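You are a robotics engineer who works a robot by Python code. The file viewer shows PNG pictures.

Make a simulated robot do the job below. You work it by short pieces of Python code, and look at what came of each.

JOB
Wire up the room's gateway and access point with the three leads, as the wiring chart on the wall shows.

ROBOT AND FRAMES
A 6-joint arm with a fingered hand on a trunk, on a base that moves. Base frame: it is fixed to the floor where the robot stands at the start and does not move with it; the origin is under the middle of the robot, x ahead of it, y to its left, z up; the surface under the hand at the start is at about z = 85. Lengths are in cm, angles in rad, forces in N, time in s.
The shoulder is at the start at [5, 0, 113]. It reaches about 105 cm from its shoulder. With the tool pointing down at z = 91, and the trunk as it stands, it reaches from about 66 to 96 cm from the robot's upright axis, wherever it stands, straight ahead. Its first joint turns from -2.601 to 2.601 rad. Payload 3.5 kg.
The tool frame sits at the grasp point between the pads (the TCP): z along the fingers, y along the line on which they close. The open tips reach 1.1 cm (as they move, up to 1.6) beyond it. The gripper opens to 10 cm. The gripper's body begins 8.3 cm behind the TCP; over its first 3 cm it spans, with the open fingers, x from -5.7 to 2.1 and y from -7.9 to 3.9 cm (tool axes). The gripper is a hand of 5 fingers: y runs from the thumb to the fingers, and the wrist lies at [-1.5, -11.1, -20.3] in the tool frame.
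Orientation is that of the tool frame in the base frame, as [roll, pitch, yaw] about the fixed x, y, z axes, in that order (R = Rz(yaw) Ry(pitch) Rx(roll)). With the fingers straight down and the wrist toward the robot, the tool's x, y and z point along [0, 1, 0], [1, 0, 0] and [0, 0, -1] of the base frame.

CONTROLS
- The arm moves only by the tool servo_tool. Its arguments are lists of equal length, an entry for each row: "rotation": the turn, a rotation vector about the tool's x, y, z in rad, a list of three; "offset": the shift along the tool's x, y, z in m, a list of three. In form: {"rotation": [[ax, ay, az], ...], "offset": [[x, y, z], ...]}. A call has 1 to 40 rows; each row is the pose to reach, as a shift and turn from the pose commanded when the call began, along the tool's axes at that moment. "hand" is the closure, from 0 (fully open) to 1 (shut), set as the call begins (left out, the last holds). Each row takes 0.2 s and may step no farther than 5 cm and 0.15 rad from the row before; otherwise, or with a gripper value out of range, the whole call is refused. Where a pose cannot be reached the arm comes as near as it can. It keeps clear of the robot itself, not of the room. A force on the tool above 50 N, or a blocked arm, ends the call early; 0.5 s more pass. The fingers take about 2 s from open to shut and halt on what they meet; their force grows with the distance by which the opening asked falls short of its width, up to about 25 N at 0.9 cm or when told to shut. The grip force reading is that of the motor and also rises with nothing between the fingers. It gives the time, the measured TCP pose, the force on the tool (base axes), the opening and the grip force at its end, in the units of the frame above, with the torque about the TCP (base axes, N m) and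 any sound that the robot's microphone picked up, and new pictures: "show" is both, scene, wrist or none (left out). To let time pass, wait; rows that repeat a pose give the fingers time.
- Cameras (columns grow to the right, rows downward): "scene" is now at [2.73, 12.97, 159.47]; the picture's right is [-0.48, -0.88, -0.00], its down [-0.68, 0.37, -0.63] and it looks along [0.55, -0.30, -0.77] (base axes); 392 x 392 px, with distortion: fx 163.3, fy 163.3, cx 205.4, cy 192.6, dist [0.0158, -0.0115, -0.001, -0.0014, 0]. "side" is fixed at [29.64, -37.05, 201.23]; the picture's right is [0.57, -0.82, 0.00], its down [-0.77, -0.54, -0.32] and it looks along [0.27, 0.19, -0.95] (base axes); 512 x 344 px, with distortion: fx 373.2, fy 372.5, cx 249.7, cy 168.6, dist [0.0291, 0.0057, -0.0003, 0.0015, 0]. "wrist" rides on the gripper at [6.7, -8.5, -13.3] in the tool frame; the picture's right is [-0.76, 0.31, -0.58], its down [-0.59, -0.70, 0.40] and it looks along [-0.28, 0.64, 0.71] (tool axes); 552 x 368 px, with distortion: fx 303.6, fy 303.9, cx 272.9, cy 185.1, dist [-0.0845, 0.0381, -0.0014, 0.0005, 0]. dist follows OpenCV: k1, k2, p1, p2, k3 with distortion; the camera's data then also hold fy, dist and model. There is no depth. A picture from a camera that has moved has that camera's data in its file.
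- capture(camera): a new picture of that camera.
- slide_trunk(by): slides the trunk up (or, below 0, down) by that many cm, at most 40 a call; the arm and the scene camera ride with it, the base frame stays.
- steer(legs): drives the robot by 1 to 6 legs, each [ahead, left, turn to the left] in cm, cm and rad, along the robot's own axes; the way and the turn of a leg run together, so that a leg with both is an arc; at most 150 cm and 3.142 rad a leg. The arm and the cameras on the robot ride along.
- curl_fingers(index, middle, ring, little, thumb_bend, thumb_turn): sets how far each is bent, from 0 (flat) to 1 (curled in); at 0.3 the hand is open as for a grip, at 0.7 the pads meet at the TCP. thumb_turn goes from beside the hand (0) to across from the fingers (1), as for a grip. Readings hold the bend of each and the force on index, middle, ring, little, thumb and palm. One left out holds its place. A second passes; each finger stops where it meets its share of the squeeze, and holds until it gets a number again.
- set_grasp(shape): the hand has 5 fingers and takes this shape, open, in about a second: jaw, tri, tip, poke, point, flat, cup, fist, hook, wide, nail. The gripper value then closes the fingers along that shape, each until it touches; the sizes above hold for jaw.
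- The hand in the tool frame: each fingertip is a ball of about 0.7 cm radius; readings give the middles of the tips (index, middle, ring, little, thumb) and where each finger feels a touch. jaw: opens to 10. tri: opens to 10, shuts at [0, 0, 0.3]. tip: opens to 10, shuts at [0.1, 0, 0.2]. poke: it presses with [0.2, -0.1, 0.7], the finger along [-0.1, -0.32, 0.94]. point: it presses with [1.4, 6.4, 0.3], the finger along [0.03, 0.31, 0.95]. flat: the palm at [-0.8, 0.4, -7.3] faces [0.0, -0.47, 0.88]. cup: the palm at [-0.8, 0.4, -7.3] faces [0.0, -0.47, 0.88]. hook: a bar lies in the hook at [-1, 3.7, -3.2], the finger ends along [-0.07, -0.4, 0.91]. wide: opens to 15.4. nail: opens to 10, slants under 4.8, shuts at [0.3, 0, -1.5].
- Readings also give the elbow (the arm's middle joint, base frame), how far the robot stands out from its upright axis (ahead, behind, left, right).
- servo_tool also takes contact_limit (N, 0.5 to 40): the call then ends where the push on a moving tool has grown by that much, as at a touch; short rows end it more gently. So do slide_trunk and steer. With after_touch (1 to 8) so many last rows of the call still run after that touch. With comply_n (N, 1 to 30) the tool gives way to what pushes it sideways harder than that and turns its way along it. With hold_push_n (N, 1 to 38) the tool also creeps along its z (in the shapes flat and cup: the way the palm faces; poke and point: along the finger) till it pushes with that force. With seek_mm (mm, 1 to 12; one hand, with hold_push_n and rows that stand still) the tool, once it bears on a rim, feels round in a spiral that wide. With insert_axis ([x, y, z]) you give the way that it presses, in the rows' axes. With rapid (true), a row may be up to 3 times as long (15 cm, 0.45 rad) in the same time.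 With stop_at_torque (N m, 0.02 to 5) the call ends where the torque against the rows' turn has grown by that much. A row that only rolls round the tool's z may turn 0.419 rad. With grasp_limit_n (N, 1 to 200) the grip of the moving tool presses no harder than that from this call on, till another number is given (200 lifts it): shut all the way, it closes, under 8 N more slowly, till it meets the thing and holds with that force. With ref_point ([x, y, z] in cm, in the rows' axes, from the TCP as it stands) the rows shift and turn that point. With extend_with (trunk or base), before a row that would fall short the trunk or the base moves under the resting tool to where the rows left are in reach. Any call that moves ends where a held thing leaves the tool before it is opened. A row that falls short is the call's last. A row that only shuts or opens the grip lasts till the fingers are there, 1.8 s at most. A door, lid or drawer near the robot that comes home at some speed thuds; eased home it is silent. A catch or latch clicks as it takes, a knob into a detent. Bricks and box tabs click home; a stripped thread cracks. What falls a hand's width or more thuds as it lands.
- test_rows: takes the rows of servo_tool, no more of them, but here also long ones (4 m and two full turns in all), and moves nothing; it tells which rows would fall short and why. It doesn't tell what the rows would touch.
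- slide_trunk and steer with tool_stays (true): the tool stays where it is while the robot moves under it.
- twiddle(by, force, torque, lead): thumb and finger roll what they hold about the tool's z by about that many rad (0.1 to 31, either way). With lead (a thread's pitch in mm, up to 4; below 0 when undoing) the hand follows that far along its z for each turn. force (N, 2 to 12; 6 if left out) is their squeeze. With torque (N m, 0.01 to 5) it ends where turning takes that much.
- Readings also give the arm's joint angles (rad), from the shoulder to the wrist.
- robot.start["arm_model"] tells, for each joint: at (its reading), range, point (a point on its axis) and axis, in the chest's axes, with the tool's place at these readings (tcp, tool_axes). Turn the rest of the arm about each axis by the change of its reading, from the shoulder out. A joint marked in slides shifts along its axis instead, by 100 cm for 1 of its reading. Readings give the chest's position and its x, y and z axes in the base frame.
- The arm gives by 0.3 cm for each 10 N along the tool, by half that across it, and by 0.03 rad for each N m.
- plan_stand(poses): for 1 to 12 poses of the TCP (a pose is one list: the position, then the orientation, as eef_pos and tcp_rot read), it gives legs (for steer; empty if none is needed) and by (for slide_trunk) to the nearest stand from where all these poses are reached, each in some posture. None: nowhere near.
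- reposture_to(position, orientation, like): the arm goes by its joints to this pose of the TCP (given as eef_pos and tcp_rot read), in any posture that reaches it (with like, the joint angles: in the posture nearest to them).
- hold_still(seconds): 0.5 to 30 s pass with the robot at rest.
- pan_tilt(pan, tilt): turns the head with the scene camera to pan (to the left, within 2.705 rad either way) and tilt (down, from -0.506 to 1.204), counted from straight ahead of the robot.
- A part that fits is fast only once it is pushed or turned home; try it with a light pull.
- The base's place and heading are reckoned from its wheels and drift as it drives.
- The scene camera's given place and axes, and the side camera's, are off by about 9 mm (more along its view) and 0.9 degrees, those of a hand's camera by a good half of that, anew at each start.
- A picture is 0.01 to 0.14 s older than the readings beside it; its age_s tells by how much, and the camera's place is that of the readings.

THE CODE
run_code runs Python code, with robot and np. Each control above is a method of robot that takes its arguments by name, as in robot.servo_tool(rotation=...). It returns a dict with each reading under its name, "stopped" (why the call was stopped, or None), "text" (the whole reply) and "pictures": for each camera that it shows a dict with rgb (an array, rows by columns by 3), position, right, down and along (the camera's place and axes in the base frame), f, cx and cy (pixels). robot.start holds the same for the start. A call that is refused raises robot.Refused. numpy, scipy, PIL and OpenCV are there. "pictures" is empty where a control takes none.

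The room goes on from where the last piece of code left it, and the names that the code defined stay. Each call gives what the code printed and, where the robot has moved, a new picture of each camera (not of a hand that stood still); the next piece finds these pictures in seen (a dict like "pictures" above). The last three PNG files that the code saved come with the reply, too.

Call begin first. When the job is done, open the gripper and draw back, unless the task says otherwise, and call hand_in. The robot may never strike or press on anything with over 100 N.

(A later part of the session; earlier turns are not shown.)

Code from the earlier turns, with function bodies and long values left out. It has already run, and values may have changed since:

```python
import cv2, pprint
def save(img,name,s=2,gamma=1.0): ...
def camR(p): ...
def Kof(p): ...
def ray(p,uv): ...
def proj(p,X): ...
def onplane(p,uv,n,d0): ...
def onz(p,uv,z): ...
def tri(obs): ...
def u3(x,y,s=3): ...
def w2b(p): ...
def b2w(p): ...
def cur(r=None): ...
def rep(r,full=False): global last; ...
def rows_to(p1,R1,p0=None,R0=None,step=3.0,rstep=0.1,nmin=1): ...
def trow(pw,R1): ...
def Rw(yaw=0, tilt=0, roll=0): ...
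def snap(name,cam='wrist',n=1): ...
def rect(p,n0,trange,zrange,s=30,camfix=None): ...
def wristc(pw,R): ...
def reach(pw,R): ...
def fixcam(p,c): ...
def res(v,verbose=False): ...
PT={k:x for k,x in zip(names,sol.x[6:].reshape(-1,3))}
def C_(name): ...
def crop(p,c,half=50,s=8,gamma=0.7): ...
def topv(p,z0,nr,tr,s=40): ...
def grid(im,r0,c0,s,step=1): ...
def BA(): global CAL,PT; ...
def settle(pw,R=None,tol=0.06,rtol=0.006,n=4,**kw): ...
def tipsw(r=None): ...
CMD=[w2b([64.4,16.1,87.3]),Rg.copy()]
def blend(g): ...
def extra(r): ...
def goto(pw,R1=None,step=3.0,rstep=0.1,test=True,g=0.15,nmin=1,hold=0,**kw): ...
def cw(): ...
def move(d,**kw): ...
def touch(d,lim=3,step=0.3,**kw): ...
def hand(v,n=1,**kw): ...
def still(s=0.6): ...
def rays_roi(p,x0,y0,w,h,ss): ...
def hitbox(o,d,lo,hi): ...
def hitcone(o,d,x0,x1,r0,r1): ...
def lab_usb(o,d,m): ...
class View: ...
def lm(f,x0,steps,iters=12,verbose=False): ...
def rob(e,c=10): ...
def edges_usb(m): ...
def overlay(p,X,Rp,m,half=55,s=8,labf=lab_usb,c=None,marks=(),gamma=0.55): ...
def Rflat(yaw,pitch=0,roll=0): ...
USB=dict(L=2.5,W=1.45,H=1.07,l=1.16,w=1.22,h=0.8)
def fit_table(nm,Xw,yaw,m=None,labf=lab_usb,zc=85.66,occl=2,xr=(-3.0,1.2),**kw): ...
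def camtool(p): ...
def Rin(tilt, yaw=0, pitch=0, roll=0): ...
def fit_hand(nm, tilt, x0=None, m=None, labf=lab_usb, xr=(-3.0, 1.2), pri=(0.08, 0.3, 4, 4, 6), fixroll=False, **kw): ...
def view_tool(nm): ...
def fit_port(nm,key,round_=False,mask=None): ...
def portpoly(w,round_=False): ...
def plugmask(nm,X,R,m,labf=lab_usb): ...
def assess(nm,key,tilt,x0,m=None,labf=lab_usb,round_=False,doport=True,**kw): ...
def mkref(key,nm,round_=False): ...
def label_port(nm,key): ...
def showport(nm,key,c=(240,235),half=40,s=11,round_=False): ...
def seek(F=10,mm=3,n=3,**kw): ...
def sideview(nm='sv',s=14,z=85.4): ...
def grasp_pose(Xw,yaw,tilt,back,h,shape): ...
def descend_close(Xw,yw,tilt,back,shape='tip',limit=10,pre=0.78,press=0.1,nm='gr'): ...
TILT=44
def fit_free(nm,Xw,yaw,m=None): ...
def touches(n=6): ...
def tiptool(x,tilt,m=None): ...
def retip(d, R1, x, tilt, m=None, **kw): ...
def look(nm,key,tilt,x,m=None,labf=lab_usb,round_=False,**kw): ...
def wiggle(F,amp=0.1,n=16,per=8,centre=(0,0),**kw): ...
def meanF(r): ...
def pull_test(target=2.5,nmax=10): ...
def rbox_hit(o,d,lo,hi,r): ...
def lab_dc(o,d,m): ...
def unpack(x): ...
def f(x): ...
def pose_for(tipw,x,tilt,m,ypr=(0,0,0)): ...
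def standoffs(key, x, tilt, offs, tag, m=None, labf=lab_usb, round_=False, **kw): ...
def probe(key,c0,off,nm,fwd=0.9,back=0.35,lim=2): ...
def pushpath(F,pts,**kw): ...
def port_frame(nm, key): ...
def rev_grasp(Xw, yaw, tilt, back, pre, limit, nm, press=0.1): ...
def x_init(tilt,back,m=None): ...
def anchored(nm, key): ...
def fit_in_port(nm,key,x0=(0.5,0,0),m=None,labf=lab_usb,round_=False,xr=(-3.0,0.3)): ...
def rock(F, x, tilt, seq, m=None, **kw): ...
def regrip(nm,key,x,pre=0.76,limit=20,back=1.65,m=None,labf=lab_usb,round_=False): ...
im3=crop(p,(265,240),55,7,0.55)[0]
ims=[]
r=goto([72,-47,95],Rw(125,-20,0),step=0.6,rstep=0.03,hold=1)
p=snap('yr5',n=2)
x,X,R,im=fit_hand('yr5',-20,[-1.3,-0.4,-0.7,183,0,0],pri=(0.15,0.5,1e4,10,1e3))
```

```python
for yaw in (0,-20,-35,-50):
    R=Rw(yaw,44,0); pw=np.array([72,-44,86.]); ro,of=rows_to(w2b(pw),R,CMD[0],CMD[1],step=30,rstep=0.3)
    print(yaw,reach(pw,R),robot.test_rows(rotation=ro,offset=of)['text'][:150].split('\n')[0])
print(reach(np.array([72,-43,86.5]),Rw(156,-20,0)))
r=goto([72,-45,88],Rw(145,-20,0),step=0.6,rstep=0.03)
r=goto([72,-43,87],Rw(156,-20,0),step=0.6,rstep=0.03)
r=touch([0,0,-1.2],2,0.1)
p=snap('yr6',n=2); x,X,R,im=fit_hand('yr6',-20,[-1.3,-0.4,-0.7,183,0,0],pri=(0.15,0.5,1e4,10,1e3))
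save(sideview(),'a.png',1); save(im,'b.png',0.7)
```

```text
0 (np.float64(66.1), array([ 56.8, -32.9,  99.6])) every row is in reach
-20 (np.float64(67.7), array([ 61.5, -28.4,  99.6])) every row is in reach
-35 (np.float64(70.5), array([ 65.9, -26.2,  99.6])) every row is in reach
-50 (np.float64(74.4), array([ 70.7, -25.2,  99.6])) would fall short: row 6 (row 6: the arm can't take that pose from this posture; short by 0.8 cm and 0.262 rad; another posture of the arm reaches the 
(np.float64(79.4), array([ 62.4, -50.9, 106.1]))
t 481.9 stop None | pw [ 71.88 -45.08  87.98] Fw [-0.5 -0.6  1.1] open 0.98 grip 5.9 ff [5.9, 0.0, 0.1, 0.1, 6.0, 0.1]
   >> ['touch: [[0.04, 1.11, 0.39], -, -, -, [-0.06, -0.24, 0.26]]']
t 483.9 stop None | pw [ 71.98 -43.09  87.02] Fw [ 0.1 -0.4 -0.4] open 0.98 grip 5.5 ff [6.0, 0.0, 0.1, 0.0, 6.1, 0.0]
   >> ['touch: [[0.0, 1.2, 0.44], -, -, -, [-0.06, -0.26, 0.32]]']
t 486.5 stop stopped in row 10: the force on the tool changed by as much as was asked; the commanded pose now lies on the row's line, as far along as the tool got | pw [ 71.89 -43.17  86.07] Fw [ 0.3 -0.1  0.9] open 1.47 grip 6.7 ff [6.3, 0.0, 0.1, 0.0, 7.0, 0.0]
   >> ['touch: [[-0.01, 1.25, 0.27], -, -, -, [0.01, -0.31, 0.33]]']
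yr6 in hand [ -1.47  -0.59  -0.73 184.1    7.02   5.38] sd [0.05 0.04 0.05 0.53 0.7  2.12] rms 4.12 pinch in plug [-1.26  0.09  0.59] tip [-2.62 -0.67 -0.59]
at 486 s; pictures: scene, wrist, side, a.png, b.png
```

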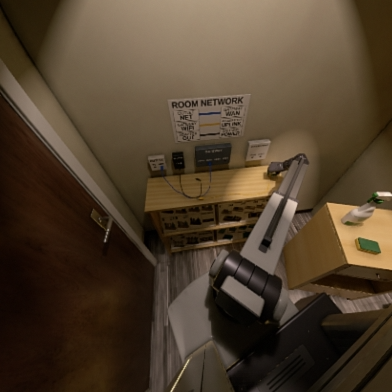

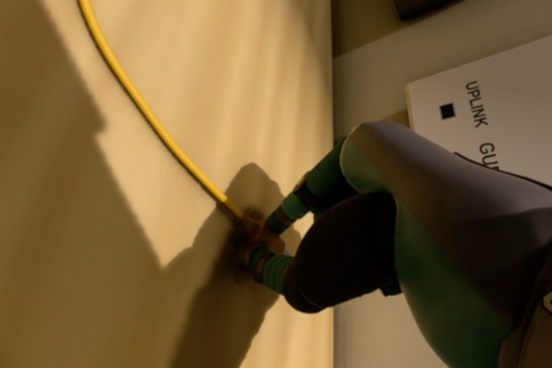

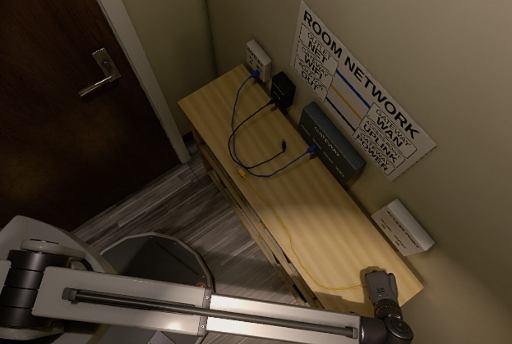

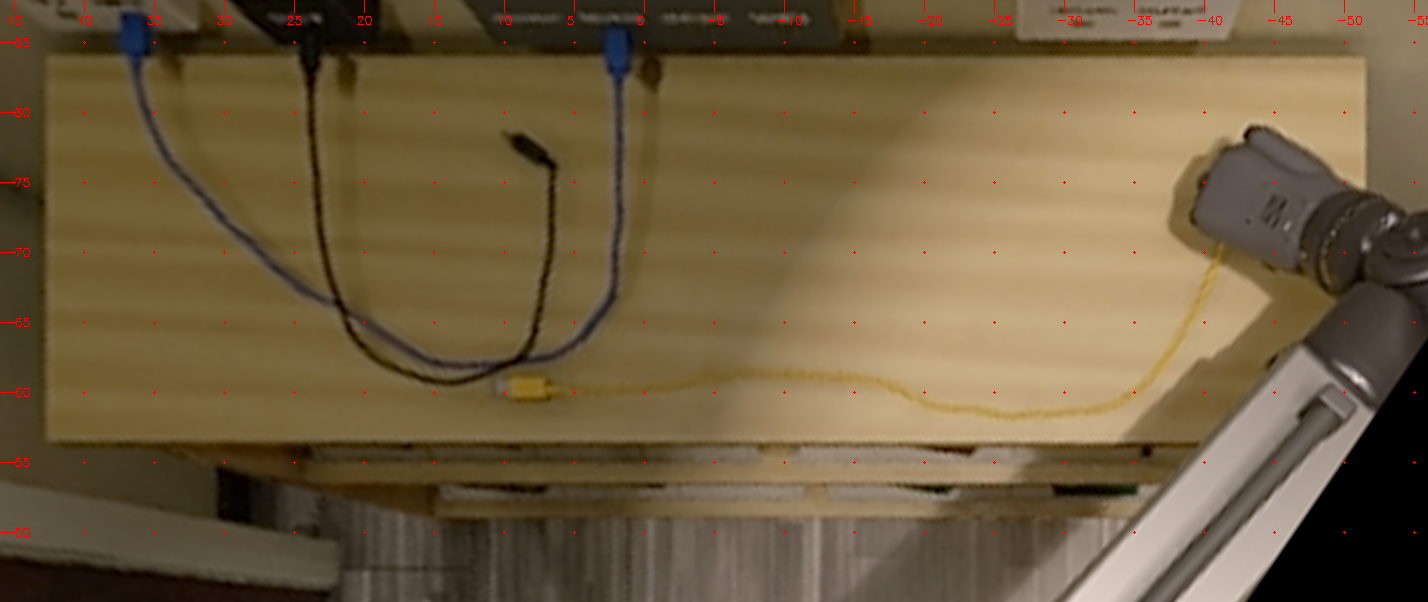

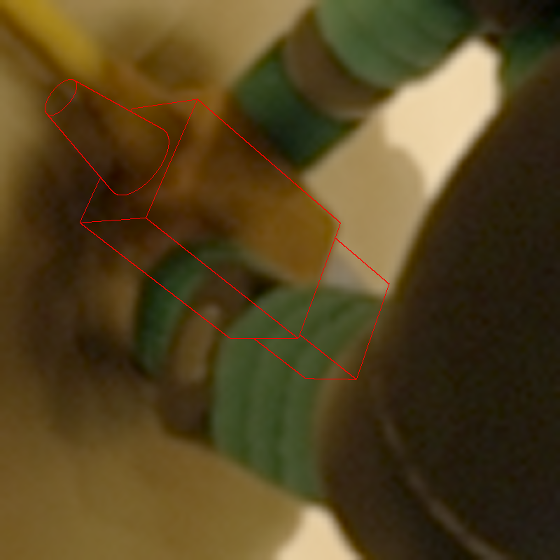

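```python
move([0,0,0.08],g=0); hand(0.72,4); move([0,0,3],step=0.5)
p=snap('yr7',n=2); imA=grid(topv(p,86.1,(78,64),(-36,-50),50),78,-36,50,1)
goto([68,-42,96],Rw(150,-10,0),step=1.5)
goto([67,-42,96],Rw(70,10,0),step=1.5,rstep=0.1)
goto([67,-41,94],Rw(-22,44,0),step=1.5,rstep=0.1)
goto([68.3,-41.5,89.5],Rw(-22,44,0),step=1,hold=3)
p=snap('yr8',n=3); imB=grid(topv(p,86.1,(78,64),(-36,-50),50),78,-36,50,1)
save(np.hstack([imA,imB]),'a.png',1)
```

```text
t 487.0 stop None | pw [ 71.78 -43.03  86.3 ] Fw [-0.  -0.5  0. ] open 1.09 grip 5.7 ff [5.7, 0.0, 0.0, 0.1, 5.8, 0.0]
   >> ['touch: [[0.05, 1.38, 0.32], -, -, -, [-0.03, -0.22, 0.31]]']
t 489.0 stop None | pw [ 71.78 -43.04  86.3 ] Fw [0.1 0.6 0.5] open 2.53 grip 0.0 ff [0.0, 0.0, 0.0, 0.0, 0.1, 0.0]
   >> ['mean force: [0.08, -0.07, -0.03]']
t 490.5 stop None | pw [ 71.95 -43.07  89.38] Fw [ 0.4 -0.1  0.7] open 2.53 grip 0.1 ff [0.2, 0.0, 0.0, 0.0, 0.1, 0.0]
t 492.1 stop None | pw [ 68.26 -41.84  96.15] Fw [-0.6 -0.  -0.3] open 2.53 grip 0.1 ff [0.1, 0.1, 0.0, 0.0, 0.0, 0.0]
t 495.4 stop None | pw [ 66.99 -41.85  96.11] Fw [-0.5 -0.2  1.3] open 2.52 grip 0.2 ff [0.0, 0.0, 0.0, 0.0, 0.1, 0.1]
t 499.3 stop None | pw [ 66.99 -40.68  94.14] Fw [ 0.8  0.1 -0.3] open 2.52 grip 0.0 ff [0.0, 0.0, 0.0, 0.0, 0.0, 0.0]
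t 501.0 stop None | pw [ 68.34 -41.44  89.51] Fw [ 0.9 -0.4 -0.4] open 2.52 grip 0.0 ff [0.1, 0.0, 0.1, 0.1, 0.0, 0.0]
   >> ['mean force: [-0.31, -0.07, -0.18]']
at 501 s; pictures: scene, wrist, side, a.png
```

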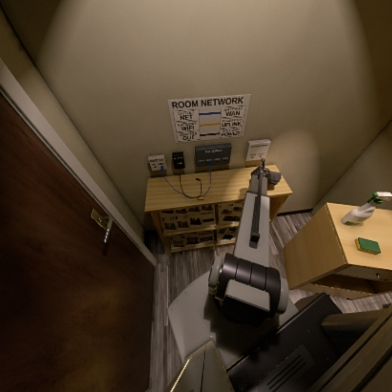

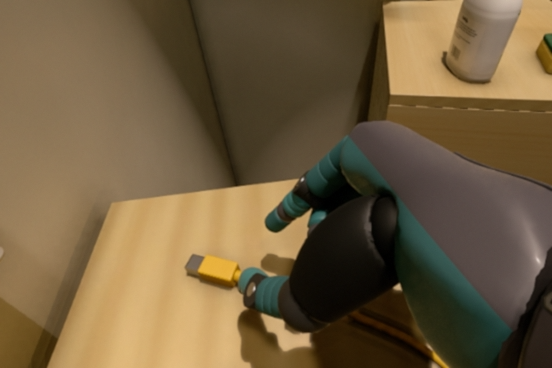

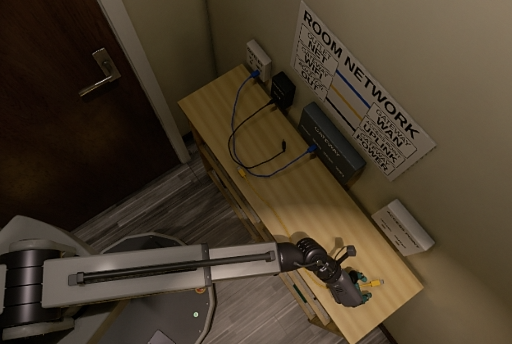

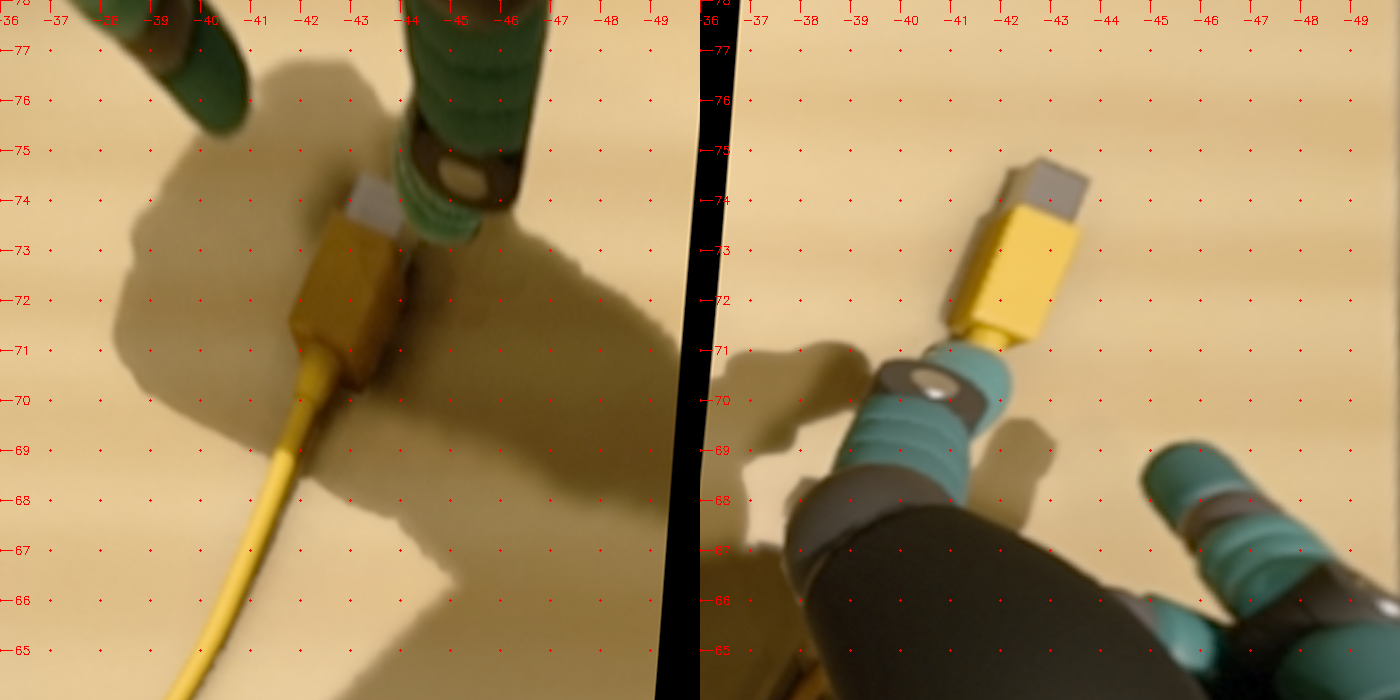

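```python
Xy,yy,im=fit_table('yr8',[73.65,-42.95],-22)
save(im,'a.png',1)
assert abs(Xy[0]-73.65)<0.3 and abs(Xy[1]+42.95)<0.3 and abs(yy+22)<6
pw,R=grasp_pose(Xy,yy,TILT,1.65,3.0,'tip'); goto(pw,R,step=0.8,hold=2)
p=snap('yr9',n=3); Xy2,yy2,im2=fit_table('yr9',Xy[:2],yy)
save(np.hstack([im,im2]),'a.png',1)
```

```text
yr8 plug [ 73.639 -43.053  85.66 ] yaw -22.3 rms 5.35
t 502.5 stop None | pw [ 71.95 -42.35  88.2 ] Fw [-0.7  0.7 -0.5] open 2.52 grip 0.0 ff [0.0, 0.0, 0.0, 0.0, 0.0, 0.1]
   >> ['mean force: [0.54, -0.21, 0.1]']
yr9 plug [ 73.645 -43.074  85.66 ] yaw -21.6 rms 4.55
at 503 s; pictures: scene, wrist, side, a.png
```

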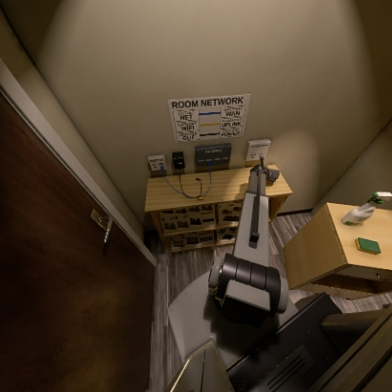

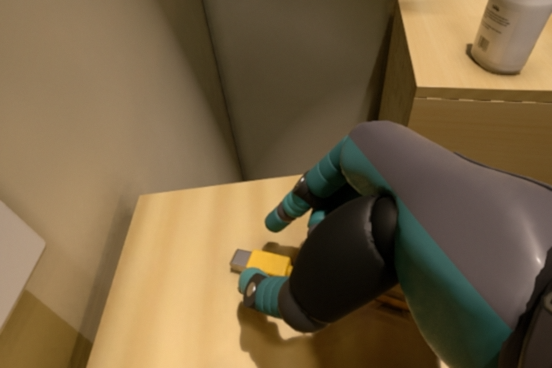

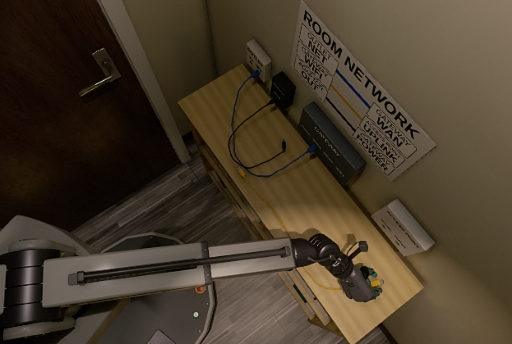

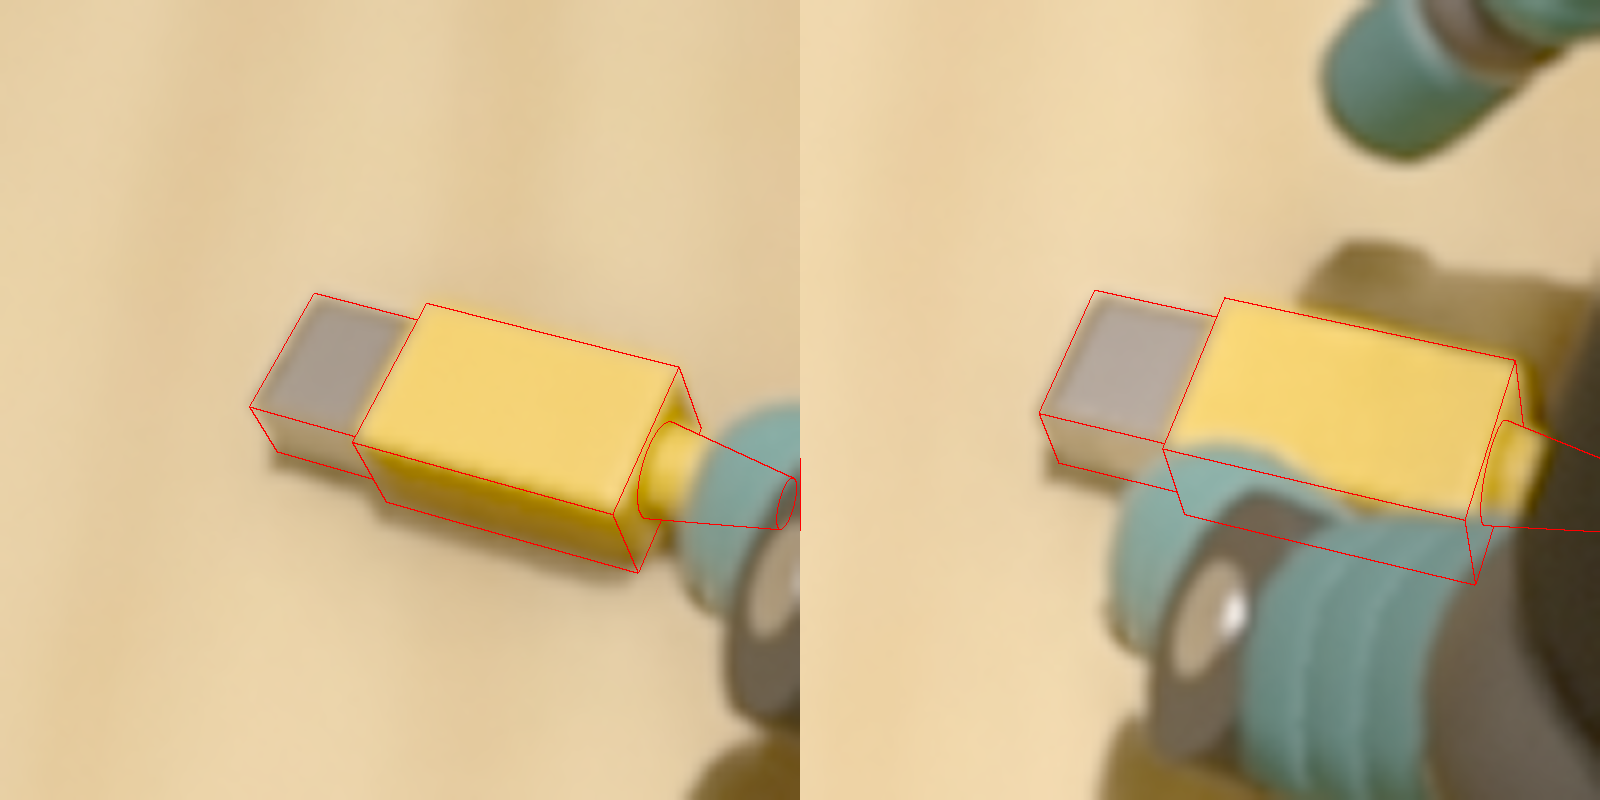

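```python
im=descend_close((Xy+Xy2)/2,(yy+yy2)/2,TILT,1.65,limit=13,pre=0.78,press=0.18,nm='yr10')
r=move([0,0,1.5],step=0.3,hold=2)
p=snap('yr11',n=3); xh,X,R,im2=fit_hand('yr11',TILT,x_init(TILT,1.65))
save(np.hstack([im,cv2.resize(im2,(770,770))]),'a.png',0.75)
```

```text
t 503.4 stop None | pw [ 71.97 -42.26  87.23] Fw [ 0.2 -0.2  0.4] open 2.52 grip 0.0 ff [0.0, 0.0, 0.0, 0.1, 0.0, 0.0]
t 504.3 stop None | pw [ 71.97 -42.26  87.23] Fw [ 0.2 -0.2  0.4] open 2.4 grip 0.1 ff [0.0, 0.0, 0.1, 0.0, 0.0, 0.0]
   >> ['mean force: [-0.02, 0.24, -0.16]']
t 507.8 stop stopped in row 15: the force on the tool changed by as much as was asked; the commanded pose now lies on the row's line, as far along as the tool got | pw [ 71.98 -42.28  86.28] Fw [-0.3  0.5  1.2] open 2.52 grip 0.1 ff [0.1, 0.0, 0.1, 0.0, 1.2, 0.0]
   >> ['touch: [-, -, -, -, [-0.45, -1.86, 1.24]]']
t 508.6 stop None | pw [ 71.85 -42.32  86.09] Fw [-0.7  0.8  4. ] open 2.51 grip 0.0 ff [0.1, 0.1, 0.0, 0.1, 4.3, 0.0]
   >> ['mean force: [0.69, 0.26, 3.85]', 'touch: [-, -, -, -, [-0.41, -2.02, 1.15]]']
[[ 71.499 -44.084  85.85 ]
 [ 72.882 -40.717  85.951]]
t 511.3 stop None | pw [ 71.86 -42.42  86.  ] Fw [ 0.4 -0.5  1.8] open 1.21 grip 9.4 ff [5.6, 0.1, 0.1, 0.0, 7.5, 0.1]
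   >> ['mean force: [0.43, 0.17, 2.63]', 'touch: [[0.13, 0.83, 0.29], -, -, -, [0.14, -0.67, 0.38]]']
[[0.21, 1.37, 0.23], [-0.79, -1.5, -4.94], [-2.25, -2.03, -5.55], [-3.23, -1.65, -6.29], [0.18, -1.22, 0.2]] [[ 71.636 -43.803  85.979]
 [ 72.569 -41.386  85.981]]
t 513.1 stop None | pw [ 71.94 -42.33  87.5 ] Fw [-0.3 -0.2  1. ] open 1.75 grip 5.9 ff [5.2, 0.0, 0.1, 0.1, 5.1, 0.0]
   >> ['mean force: [0.17, 0.12, -0.3]', 'touch: [[0.09, 0.89, 0.29], -, -, -, [0.23, -0.66, 0.3]]']
yr11 in hand [ 1.83 -0.12 -0.34 -2.03 -0.04  1.57] sd [0.01 0.02 0.03 0.3  0.44 0.44] rms 4.86 pinch in plug [-1.58  0.02  0.24] tip [ 2.99 -0.16 -0.34]
at 513 s; pictures: scene, wrist, side, a.png
```

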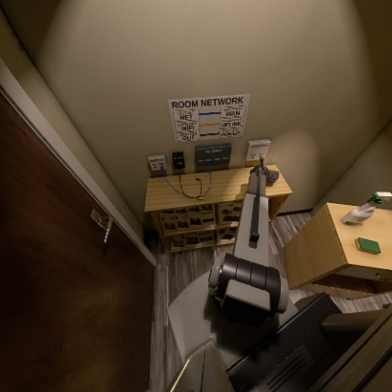

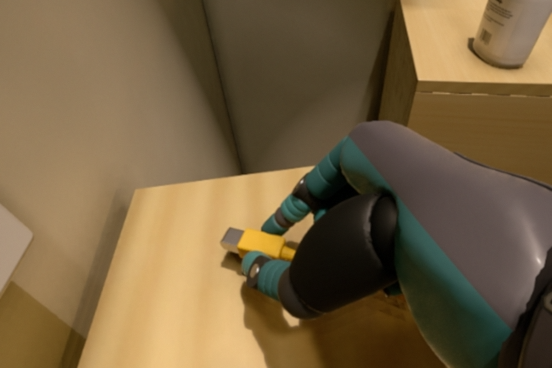

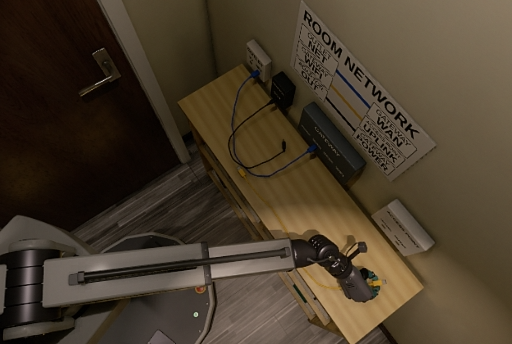

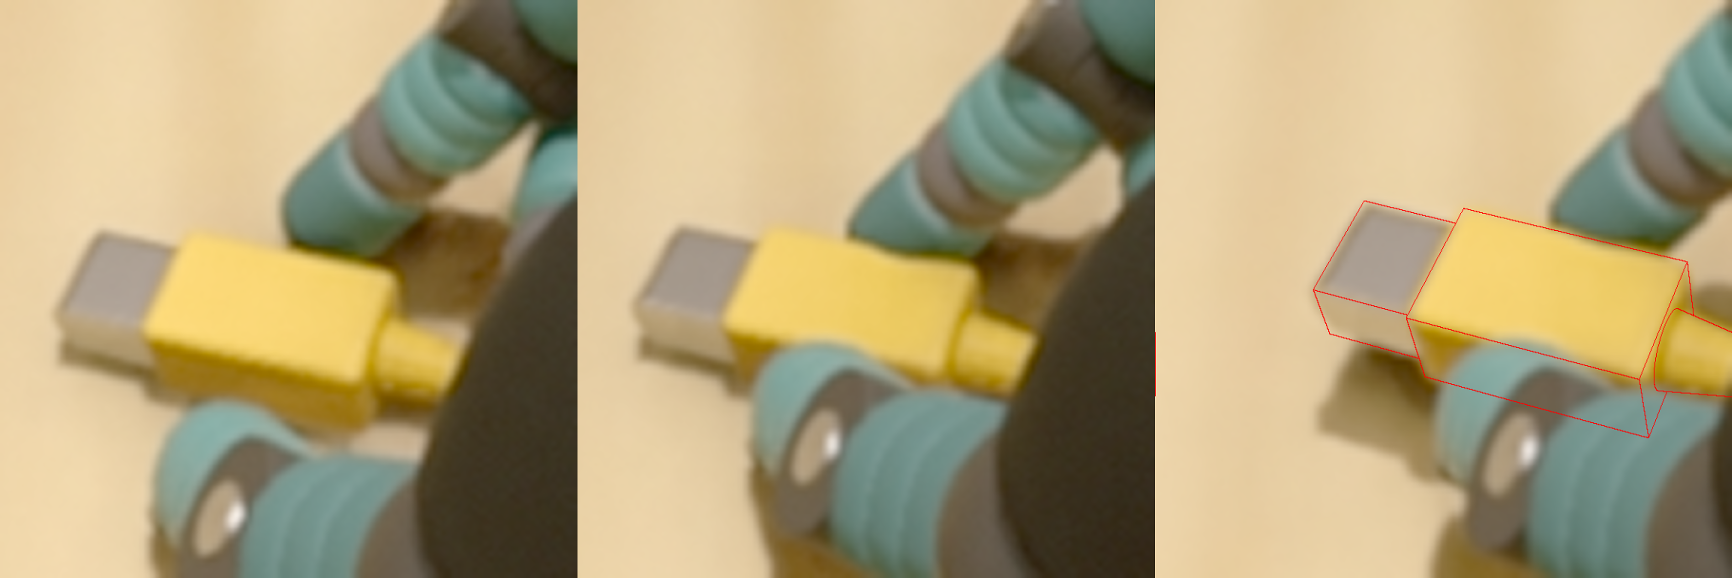

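```python
r=goto([75,-48,94],Rw(-33,TILT,0),step=0.6,rstep=0.03)
r=goto([75.5,-48.5,101],Rw(-33,TILT,0),step=0.6,rstep=0.03,hold=1)
p=snap('yr12',n=2); xh,X,R,im2=fit_hand('yr12',TILT,xh)
save(sideview(),'a.png',1); save(im2,'b.png',0.7)
```

```text
t 516.9 stop None | pw [ 75.03 -48.09  93.92] Fw [0.4 0.  0.2] open 1.76 grip 5.4 ff [4.6, 0.0, 0.0, 0.0, 4.4, 0.1]
   >> ['touch: [[0.1, 0.79, 0.26], -, -, -, [0.24, -0.67, 0.26]]']
t 520.1 stop None | pw [ 75.33 -48.71 100.9 ] Fw [ 0.3 -0.5  0.3] open 1.76 grip 6.1 ff [4.5, 0.0, 0.0, 0.1, 4.6, 0.0]
   >> ['touch: [[0.07, 0.73, 0.33], -, -, -, [0.18, -0.72, 0.38]]']
yr12 in hand [ 1.85 -0.16 -0.31 -4.77  1.47  1.16] sd [0.01 0.02 0.03 0.3  0.44 0.41] rms 4.65 pinch in plug [-1.56  0.01  0.24] tip [ 3.   -0.26 -0.28]
at 521 s; pictures: scene, wrist, side, a.png, b.png
```

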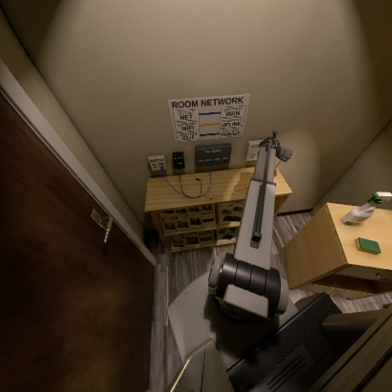

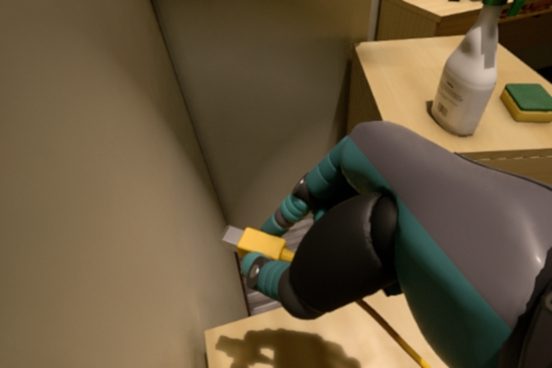

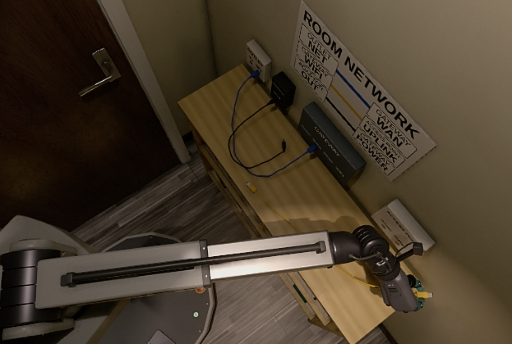

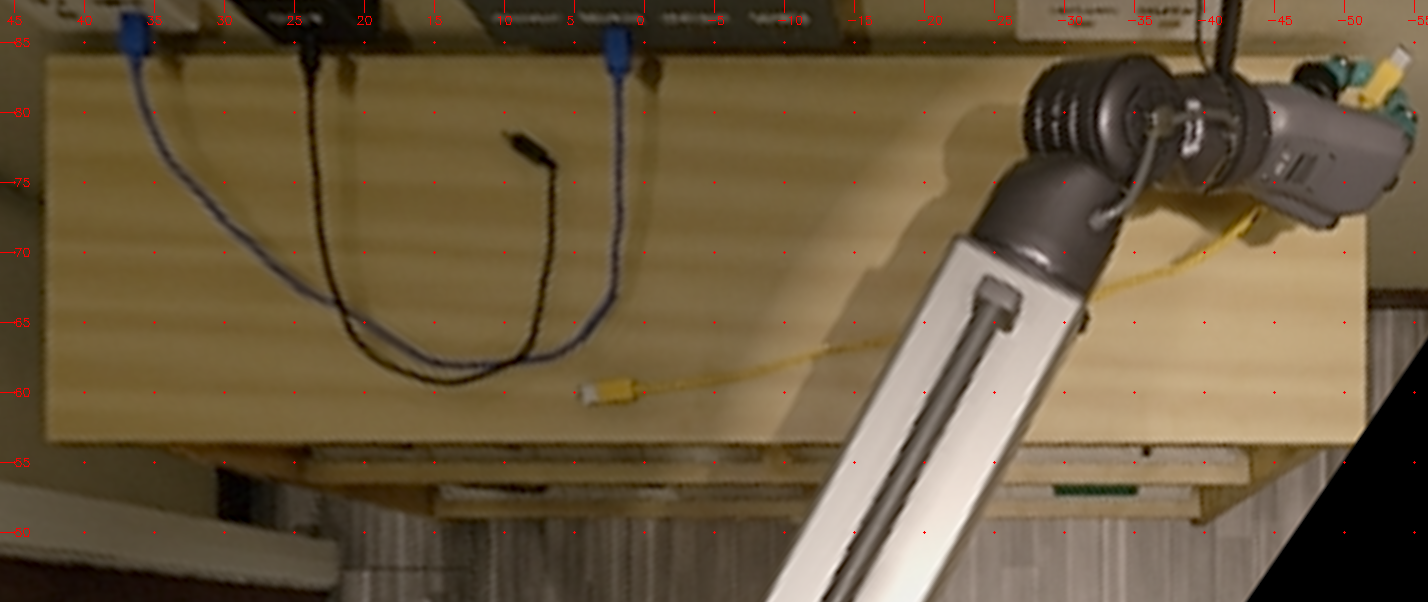

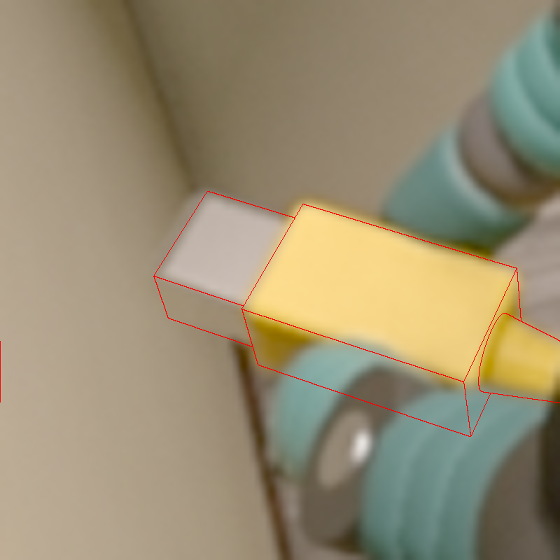

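```python
w=b2w(PT['UPLINK']); pw,R=pose_for(w-[3.2,0,0],xh,TILT,USB); print(pw)
r=goto([75.3,-39,98],Rw(-22,TILT,0),step=0.6,rstep=0.03)
im0=sideview()
r=goto(pw,R,step=0.6,rstep=0.03,hold=2)
p=snap('up0',n=3); xh,X,R,im2=fit_hand('up0',TILT,xh)
save(np.vstack([im0,sideview()]),'a.png',1); save(im2,'b.png',0.7)
```

```text
[ 75.259 -30.819  96.153]
t 524.6 stop None | pw [ 75.31 -39.02  97.88] Fw [-0.2 -0.8  0.5] open 1.76 grip 5.9 ff [4.6, 0.0, 0.0, 0.0, 4.5, 0.0]
   >> ['touch: [[0.01, 0.77, 0.39], -, -, -, [0.22, -0.72, 0.3]]']
t 528.5 stop None | pw [ 75.16 -30.86  96.19] Fw [ 0.2 -0.   0.6] open 1.8 grip 6.1 ff [5.0, 0.1, 0.1, 0.1, 4.9, 0.0]
   >> ['mean force: [0.4, 0.2, 0.01]', 'touch: [[0.13, 0.74, 0.34], -, -, -, [0.17, -0.67, 0.34]]']
up0 in hand [ 1.89 -0.18 -0.28 -2.86  5.79 -0.15] sd [0.01 0.02 0.03 0.34 0.59 0.42] rms 4.58 pinch in plug [-1.53  0.05  0.36] tip [ 3.04 -0.23 -0.16]
at 529 s; pictures: scene, wrist, side, a.png, b.png
```

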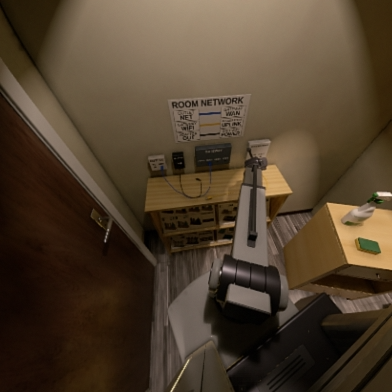

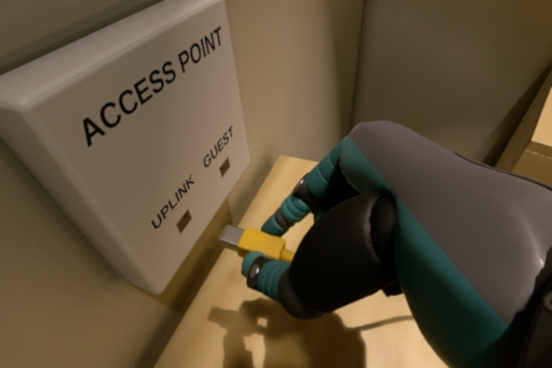

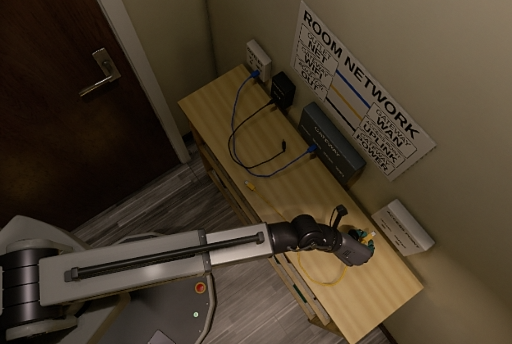

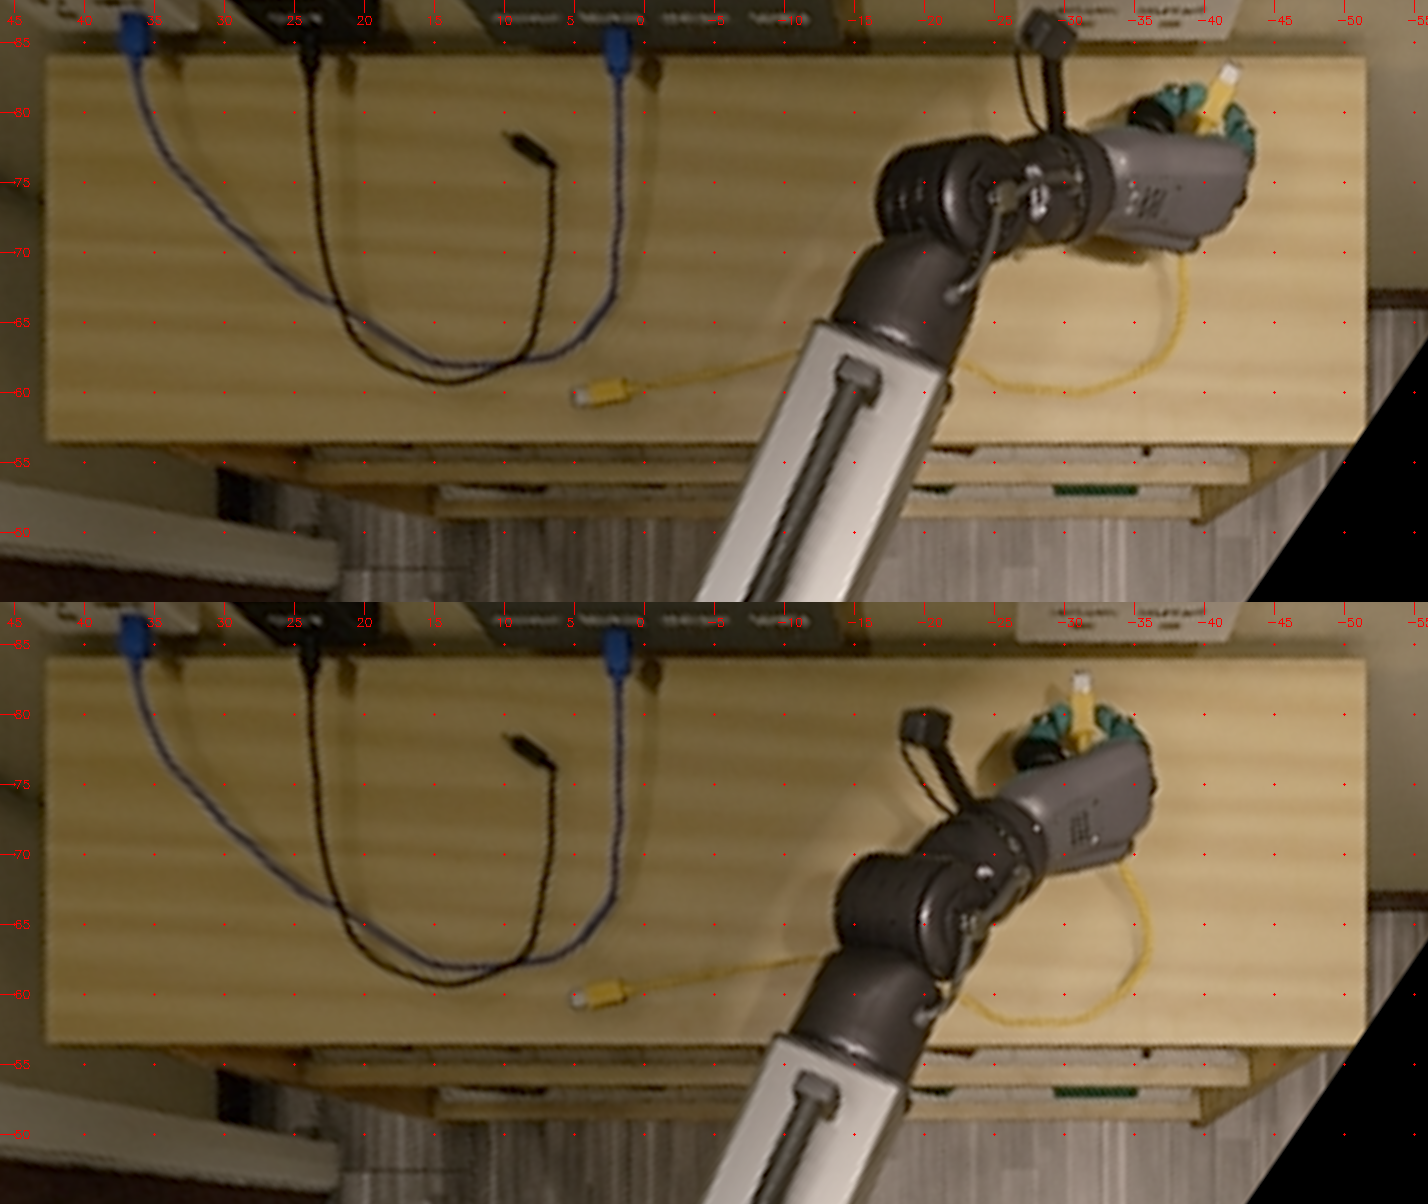

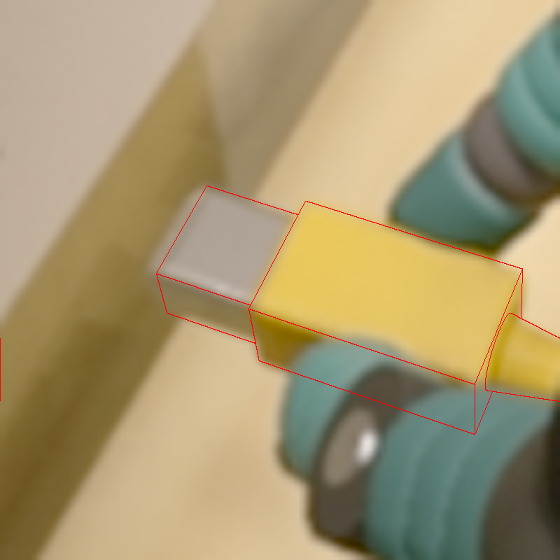

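```python
xh,err,im=standoffs('UPLINK',xh,TILT,[1.6,1.1,0.6],'upS')
for i in range(3):
    w,c=label_port('upS%d'%i,'UPLINK'); print('label',(w-b2w(PT['UPLINK'])).round(2),round(c,2))
save(im,'a.png',1)
```

```text
t 530.1 stop None | pw [ 76.94 -30.69  96.21] Fw [ 0.5 -0.8 -1. ] open 1.8 grip 5.5 ff [5.0, 0.0, 0.1, 0.0, 4.9, 0.0]
   >> ['mean force: [-0.12, -0.09, -0.46]', 'touch: [[0.06, 0.85, 0.23], -, -, -, [0.19, -0.71, 0.24]]']
upS0 in hand [ 1.89 -0.2  -0.33 -3.91  4.79  0.68] sd [0.01 0.02 0.03 0.35 0.59 0.42] rms 4.43 pinch in plug [-1.53  0.05  0.39] tip [ 3.05 -0.28 -0.23]
port seen-known [ 0.   -0.07 -0.18] across 0.03 along 0.19 | tip [ 79.81 -30.81  95.62] target-tip [1.66 0.   0.17] ypr [-0.9 -1.   0.5]
t 531.2 stop None | pw [ 77.42 -30.72  96.15] Fw [ 0.2 -0.8  0.3] open 1.8 grip 6.4 ff [5.0, 0.1, 0.1, 0.0, 4.9, 0.0]
   >> ['mean force: [-0.22, -0.02, -0.16]', 'touch: [[0.08, 0.88, 0.34], -, -, -, [0.17, -0.7, 0.34]]']
upS1 in hand [ 1.88 -0.15 -0.25 -2.87  6.87  0.85] sd [0.01 0.02 0.03 0.41 0.68 0.49] rms 4.52 pinch in plug [-1.51  0.04  0.36] tip [ 3.03 -0.21 -0.11]
port seen-known [ 0.   -0.02 -0.07] across 0.01 along 0.07 | tip [ 80.35 -30.72  95.71] target-tip [ 1.11 -0.11  0.08] ypr [0.  0.9 0.7]
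t 532.3 stop None | pw [ 77.8  -30.8   96.11] Fw [ 0.6 -0.2 -0.8] open 1.8 grip 5.8 ff [5.1, 0.0, 0.0, 0.0, 4.8, 0.1]
   >> ['mean force: [0.67, -0.17, -0.4]', 'touch: [[0.12, 0.79, 0.25], -, -, -, [0.24, -0.78, 0.33]]']
upS2 in hand [ 1.87 -0.18 -0.32 -4.35  4.    1.55] sd [0.01 0.02 0.03 0.44 0.71 0.48] rms 4.4 pinch in plug [-1.52  0.03  0.35] tip [ 3.03 -0.27 -0.24]
port seen-known [0.   0.09 0.21] across -0.02 along -0.23 | tip [ 80.92 -30.76  95.64] target-tip [ 0.55 -0.1   0.17] ypr [-1.2 -1.9  1.4]
errs [[0.06, 0.0, 0.17], [0.01, -0.11, 0.08], [-0.05, -0.1, 0.17]] mean [ 0.   -0.07  0.14]
label [ 0.   -0.02 -0.12] 0.93
label [ 0.   -0.02 -0.05] 0.91
label [0.  0.1 0.2] 0.89
at 532 s; pictures: scene, wrist, side, a.png
```

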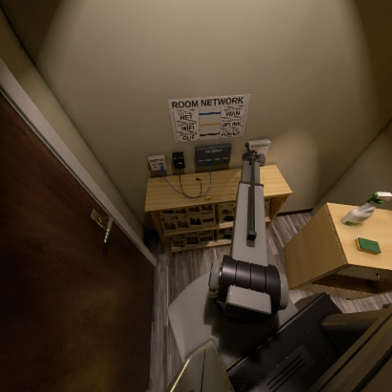

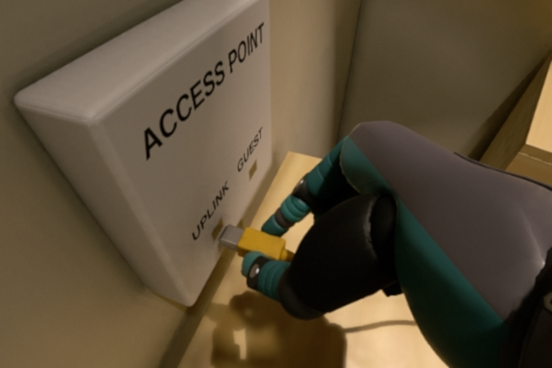

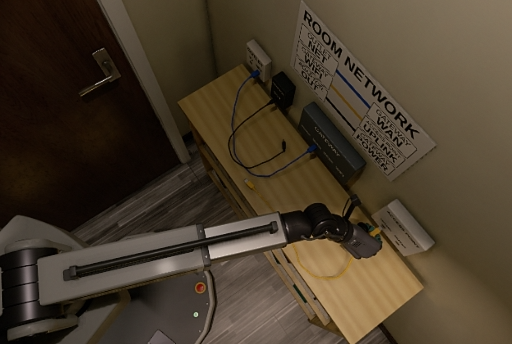

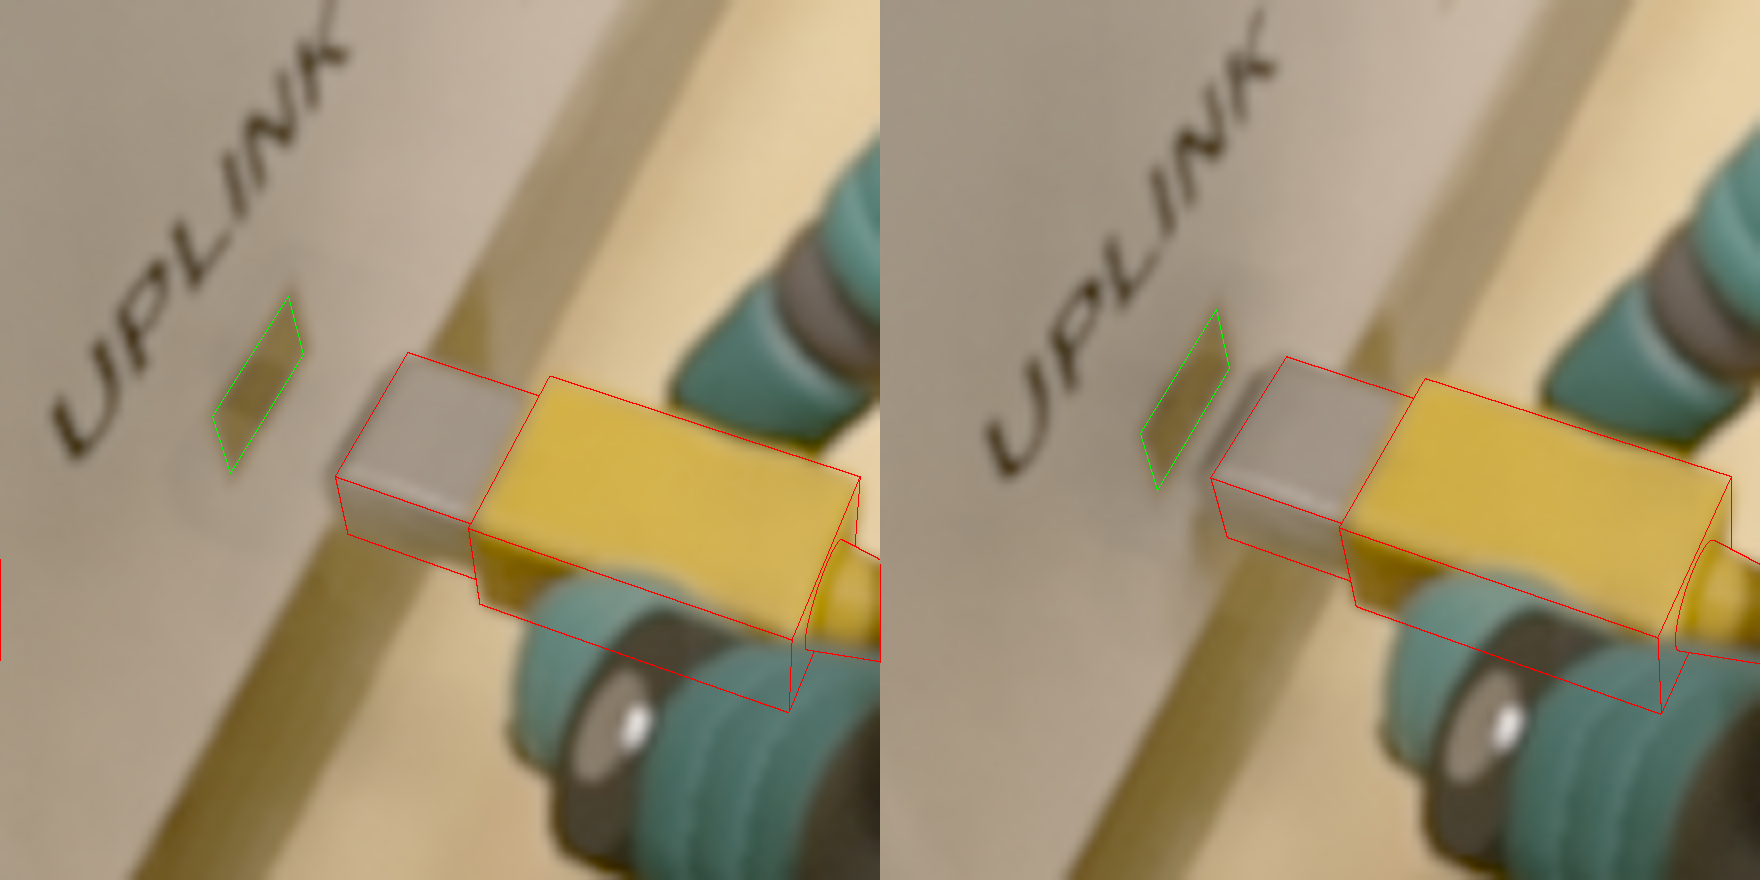

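```python
move([0,-0.08,0.06],g=0,hold=2); c0=cw().copy()
r=touch([1.1,0,0],2.5,0.06,g=0); r=still(0.5)
p=snap('up1',n=3); xh1,d,e,im=look('up1','UPLINK',TILT,xh); save(im,'a.png',1.3); print(cw()-c0)
```

```text
t 533.0 stop None | pw [ 77.83 -30.69  96.26] Fw [ 0.2 -0.5  0. ] open 1.8 grip 5.6 ff [5.1, 0.1, 0.0, 0.0, 4.9, 0.0]
   >> ['mean force: [0.13, -0.14, -0.04]', 'touch: [[0.13, 0.76, 0.28], -, -, -, [0.24, -0.68, 0.37]]']
t 537.1 stop stopped in row 18: the force on the tool changed by as much as was asked; the commanded pose now lies on the row's line, as far along as the tool got | pw [ 78.58 -30.85  96.35] Fw [-1.6 -0.7 -0.4] open 1.07 grip 10.6 ff [10.1, 0.0, 0.0, 0.0, 9.7, 0.1]
   >> ['touch: [[0.01, 0.87, 0.3], -, -, -, [0.22, -0.59, 0.26]]']
t 537.6 stop None | pw [ 78.62 -30.89  96.28] Fw [-0.6  0.1  0.5] open 1.63 grip 5.9 ff [9.6, 0.0, 0.0, 0.0, 9.3, 0.0]
   >> ['mean force: [-1.64, 0.45, 0.01]', 'touch: [[0.08, 0.86, 0.25], -, -, -, [0.15, -0.55, 0.27]]']
up1 in hand [ 1.82 -0.15 -0.28 -2.89  5.64  3.04] sd [0.01 0.02 0.03 0.39 0.64 0.45] rms 3.87 pinch in plug [-1.51  0.03  0.31] tip [ 2.97 -0.21 -0.17]
label port [0.   0.12 0.28] cc 0.89 | port-tip [-0.21  0.08  0.13] port - tip ray on face [ 0.   -0.2  -0.38] ypr [ 0.1 -0.2  3. ]
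[ 0.724 -0.028  0.031]
at 538 s; pictures: scene, wrist, side, a.png
```

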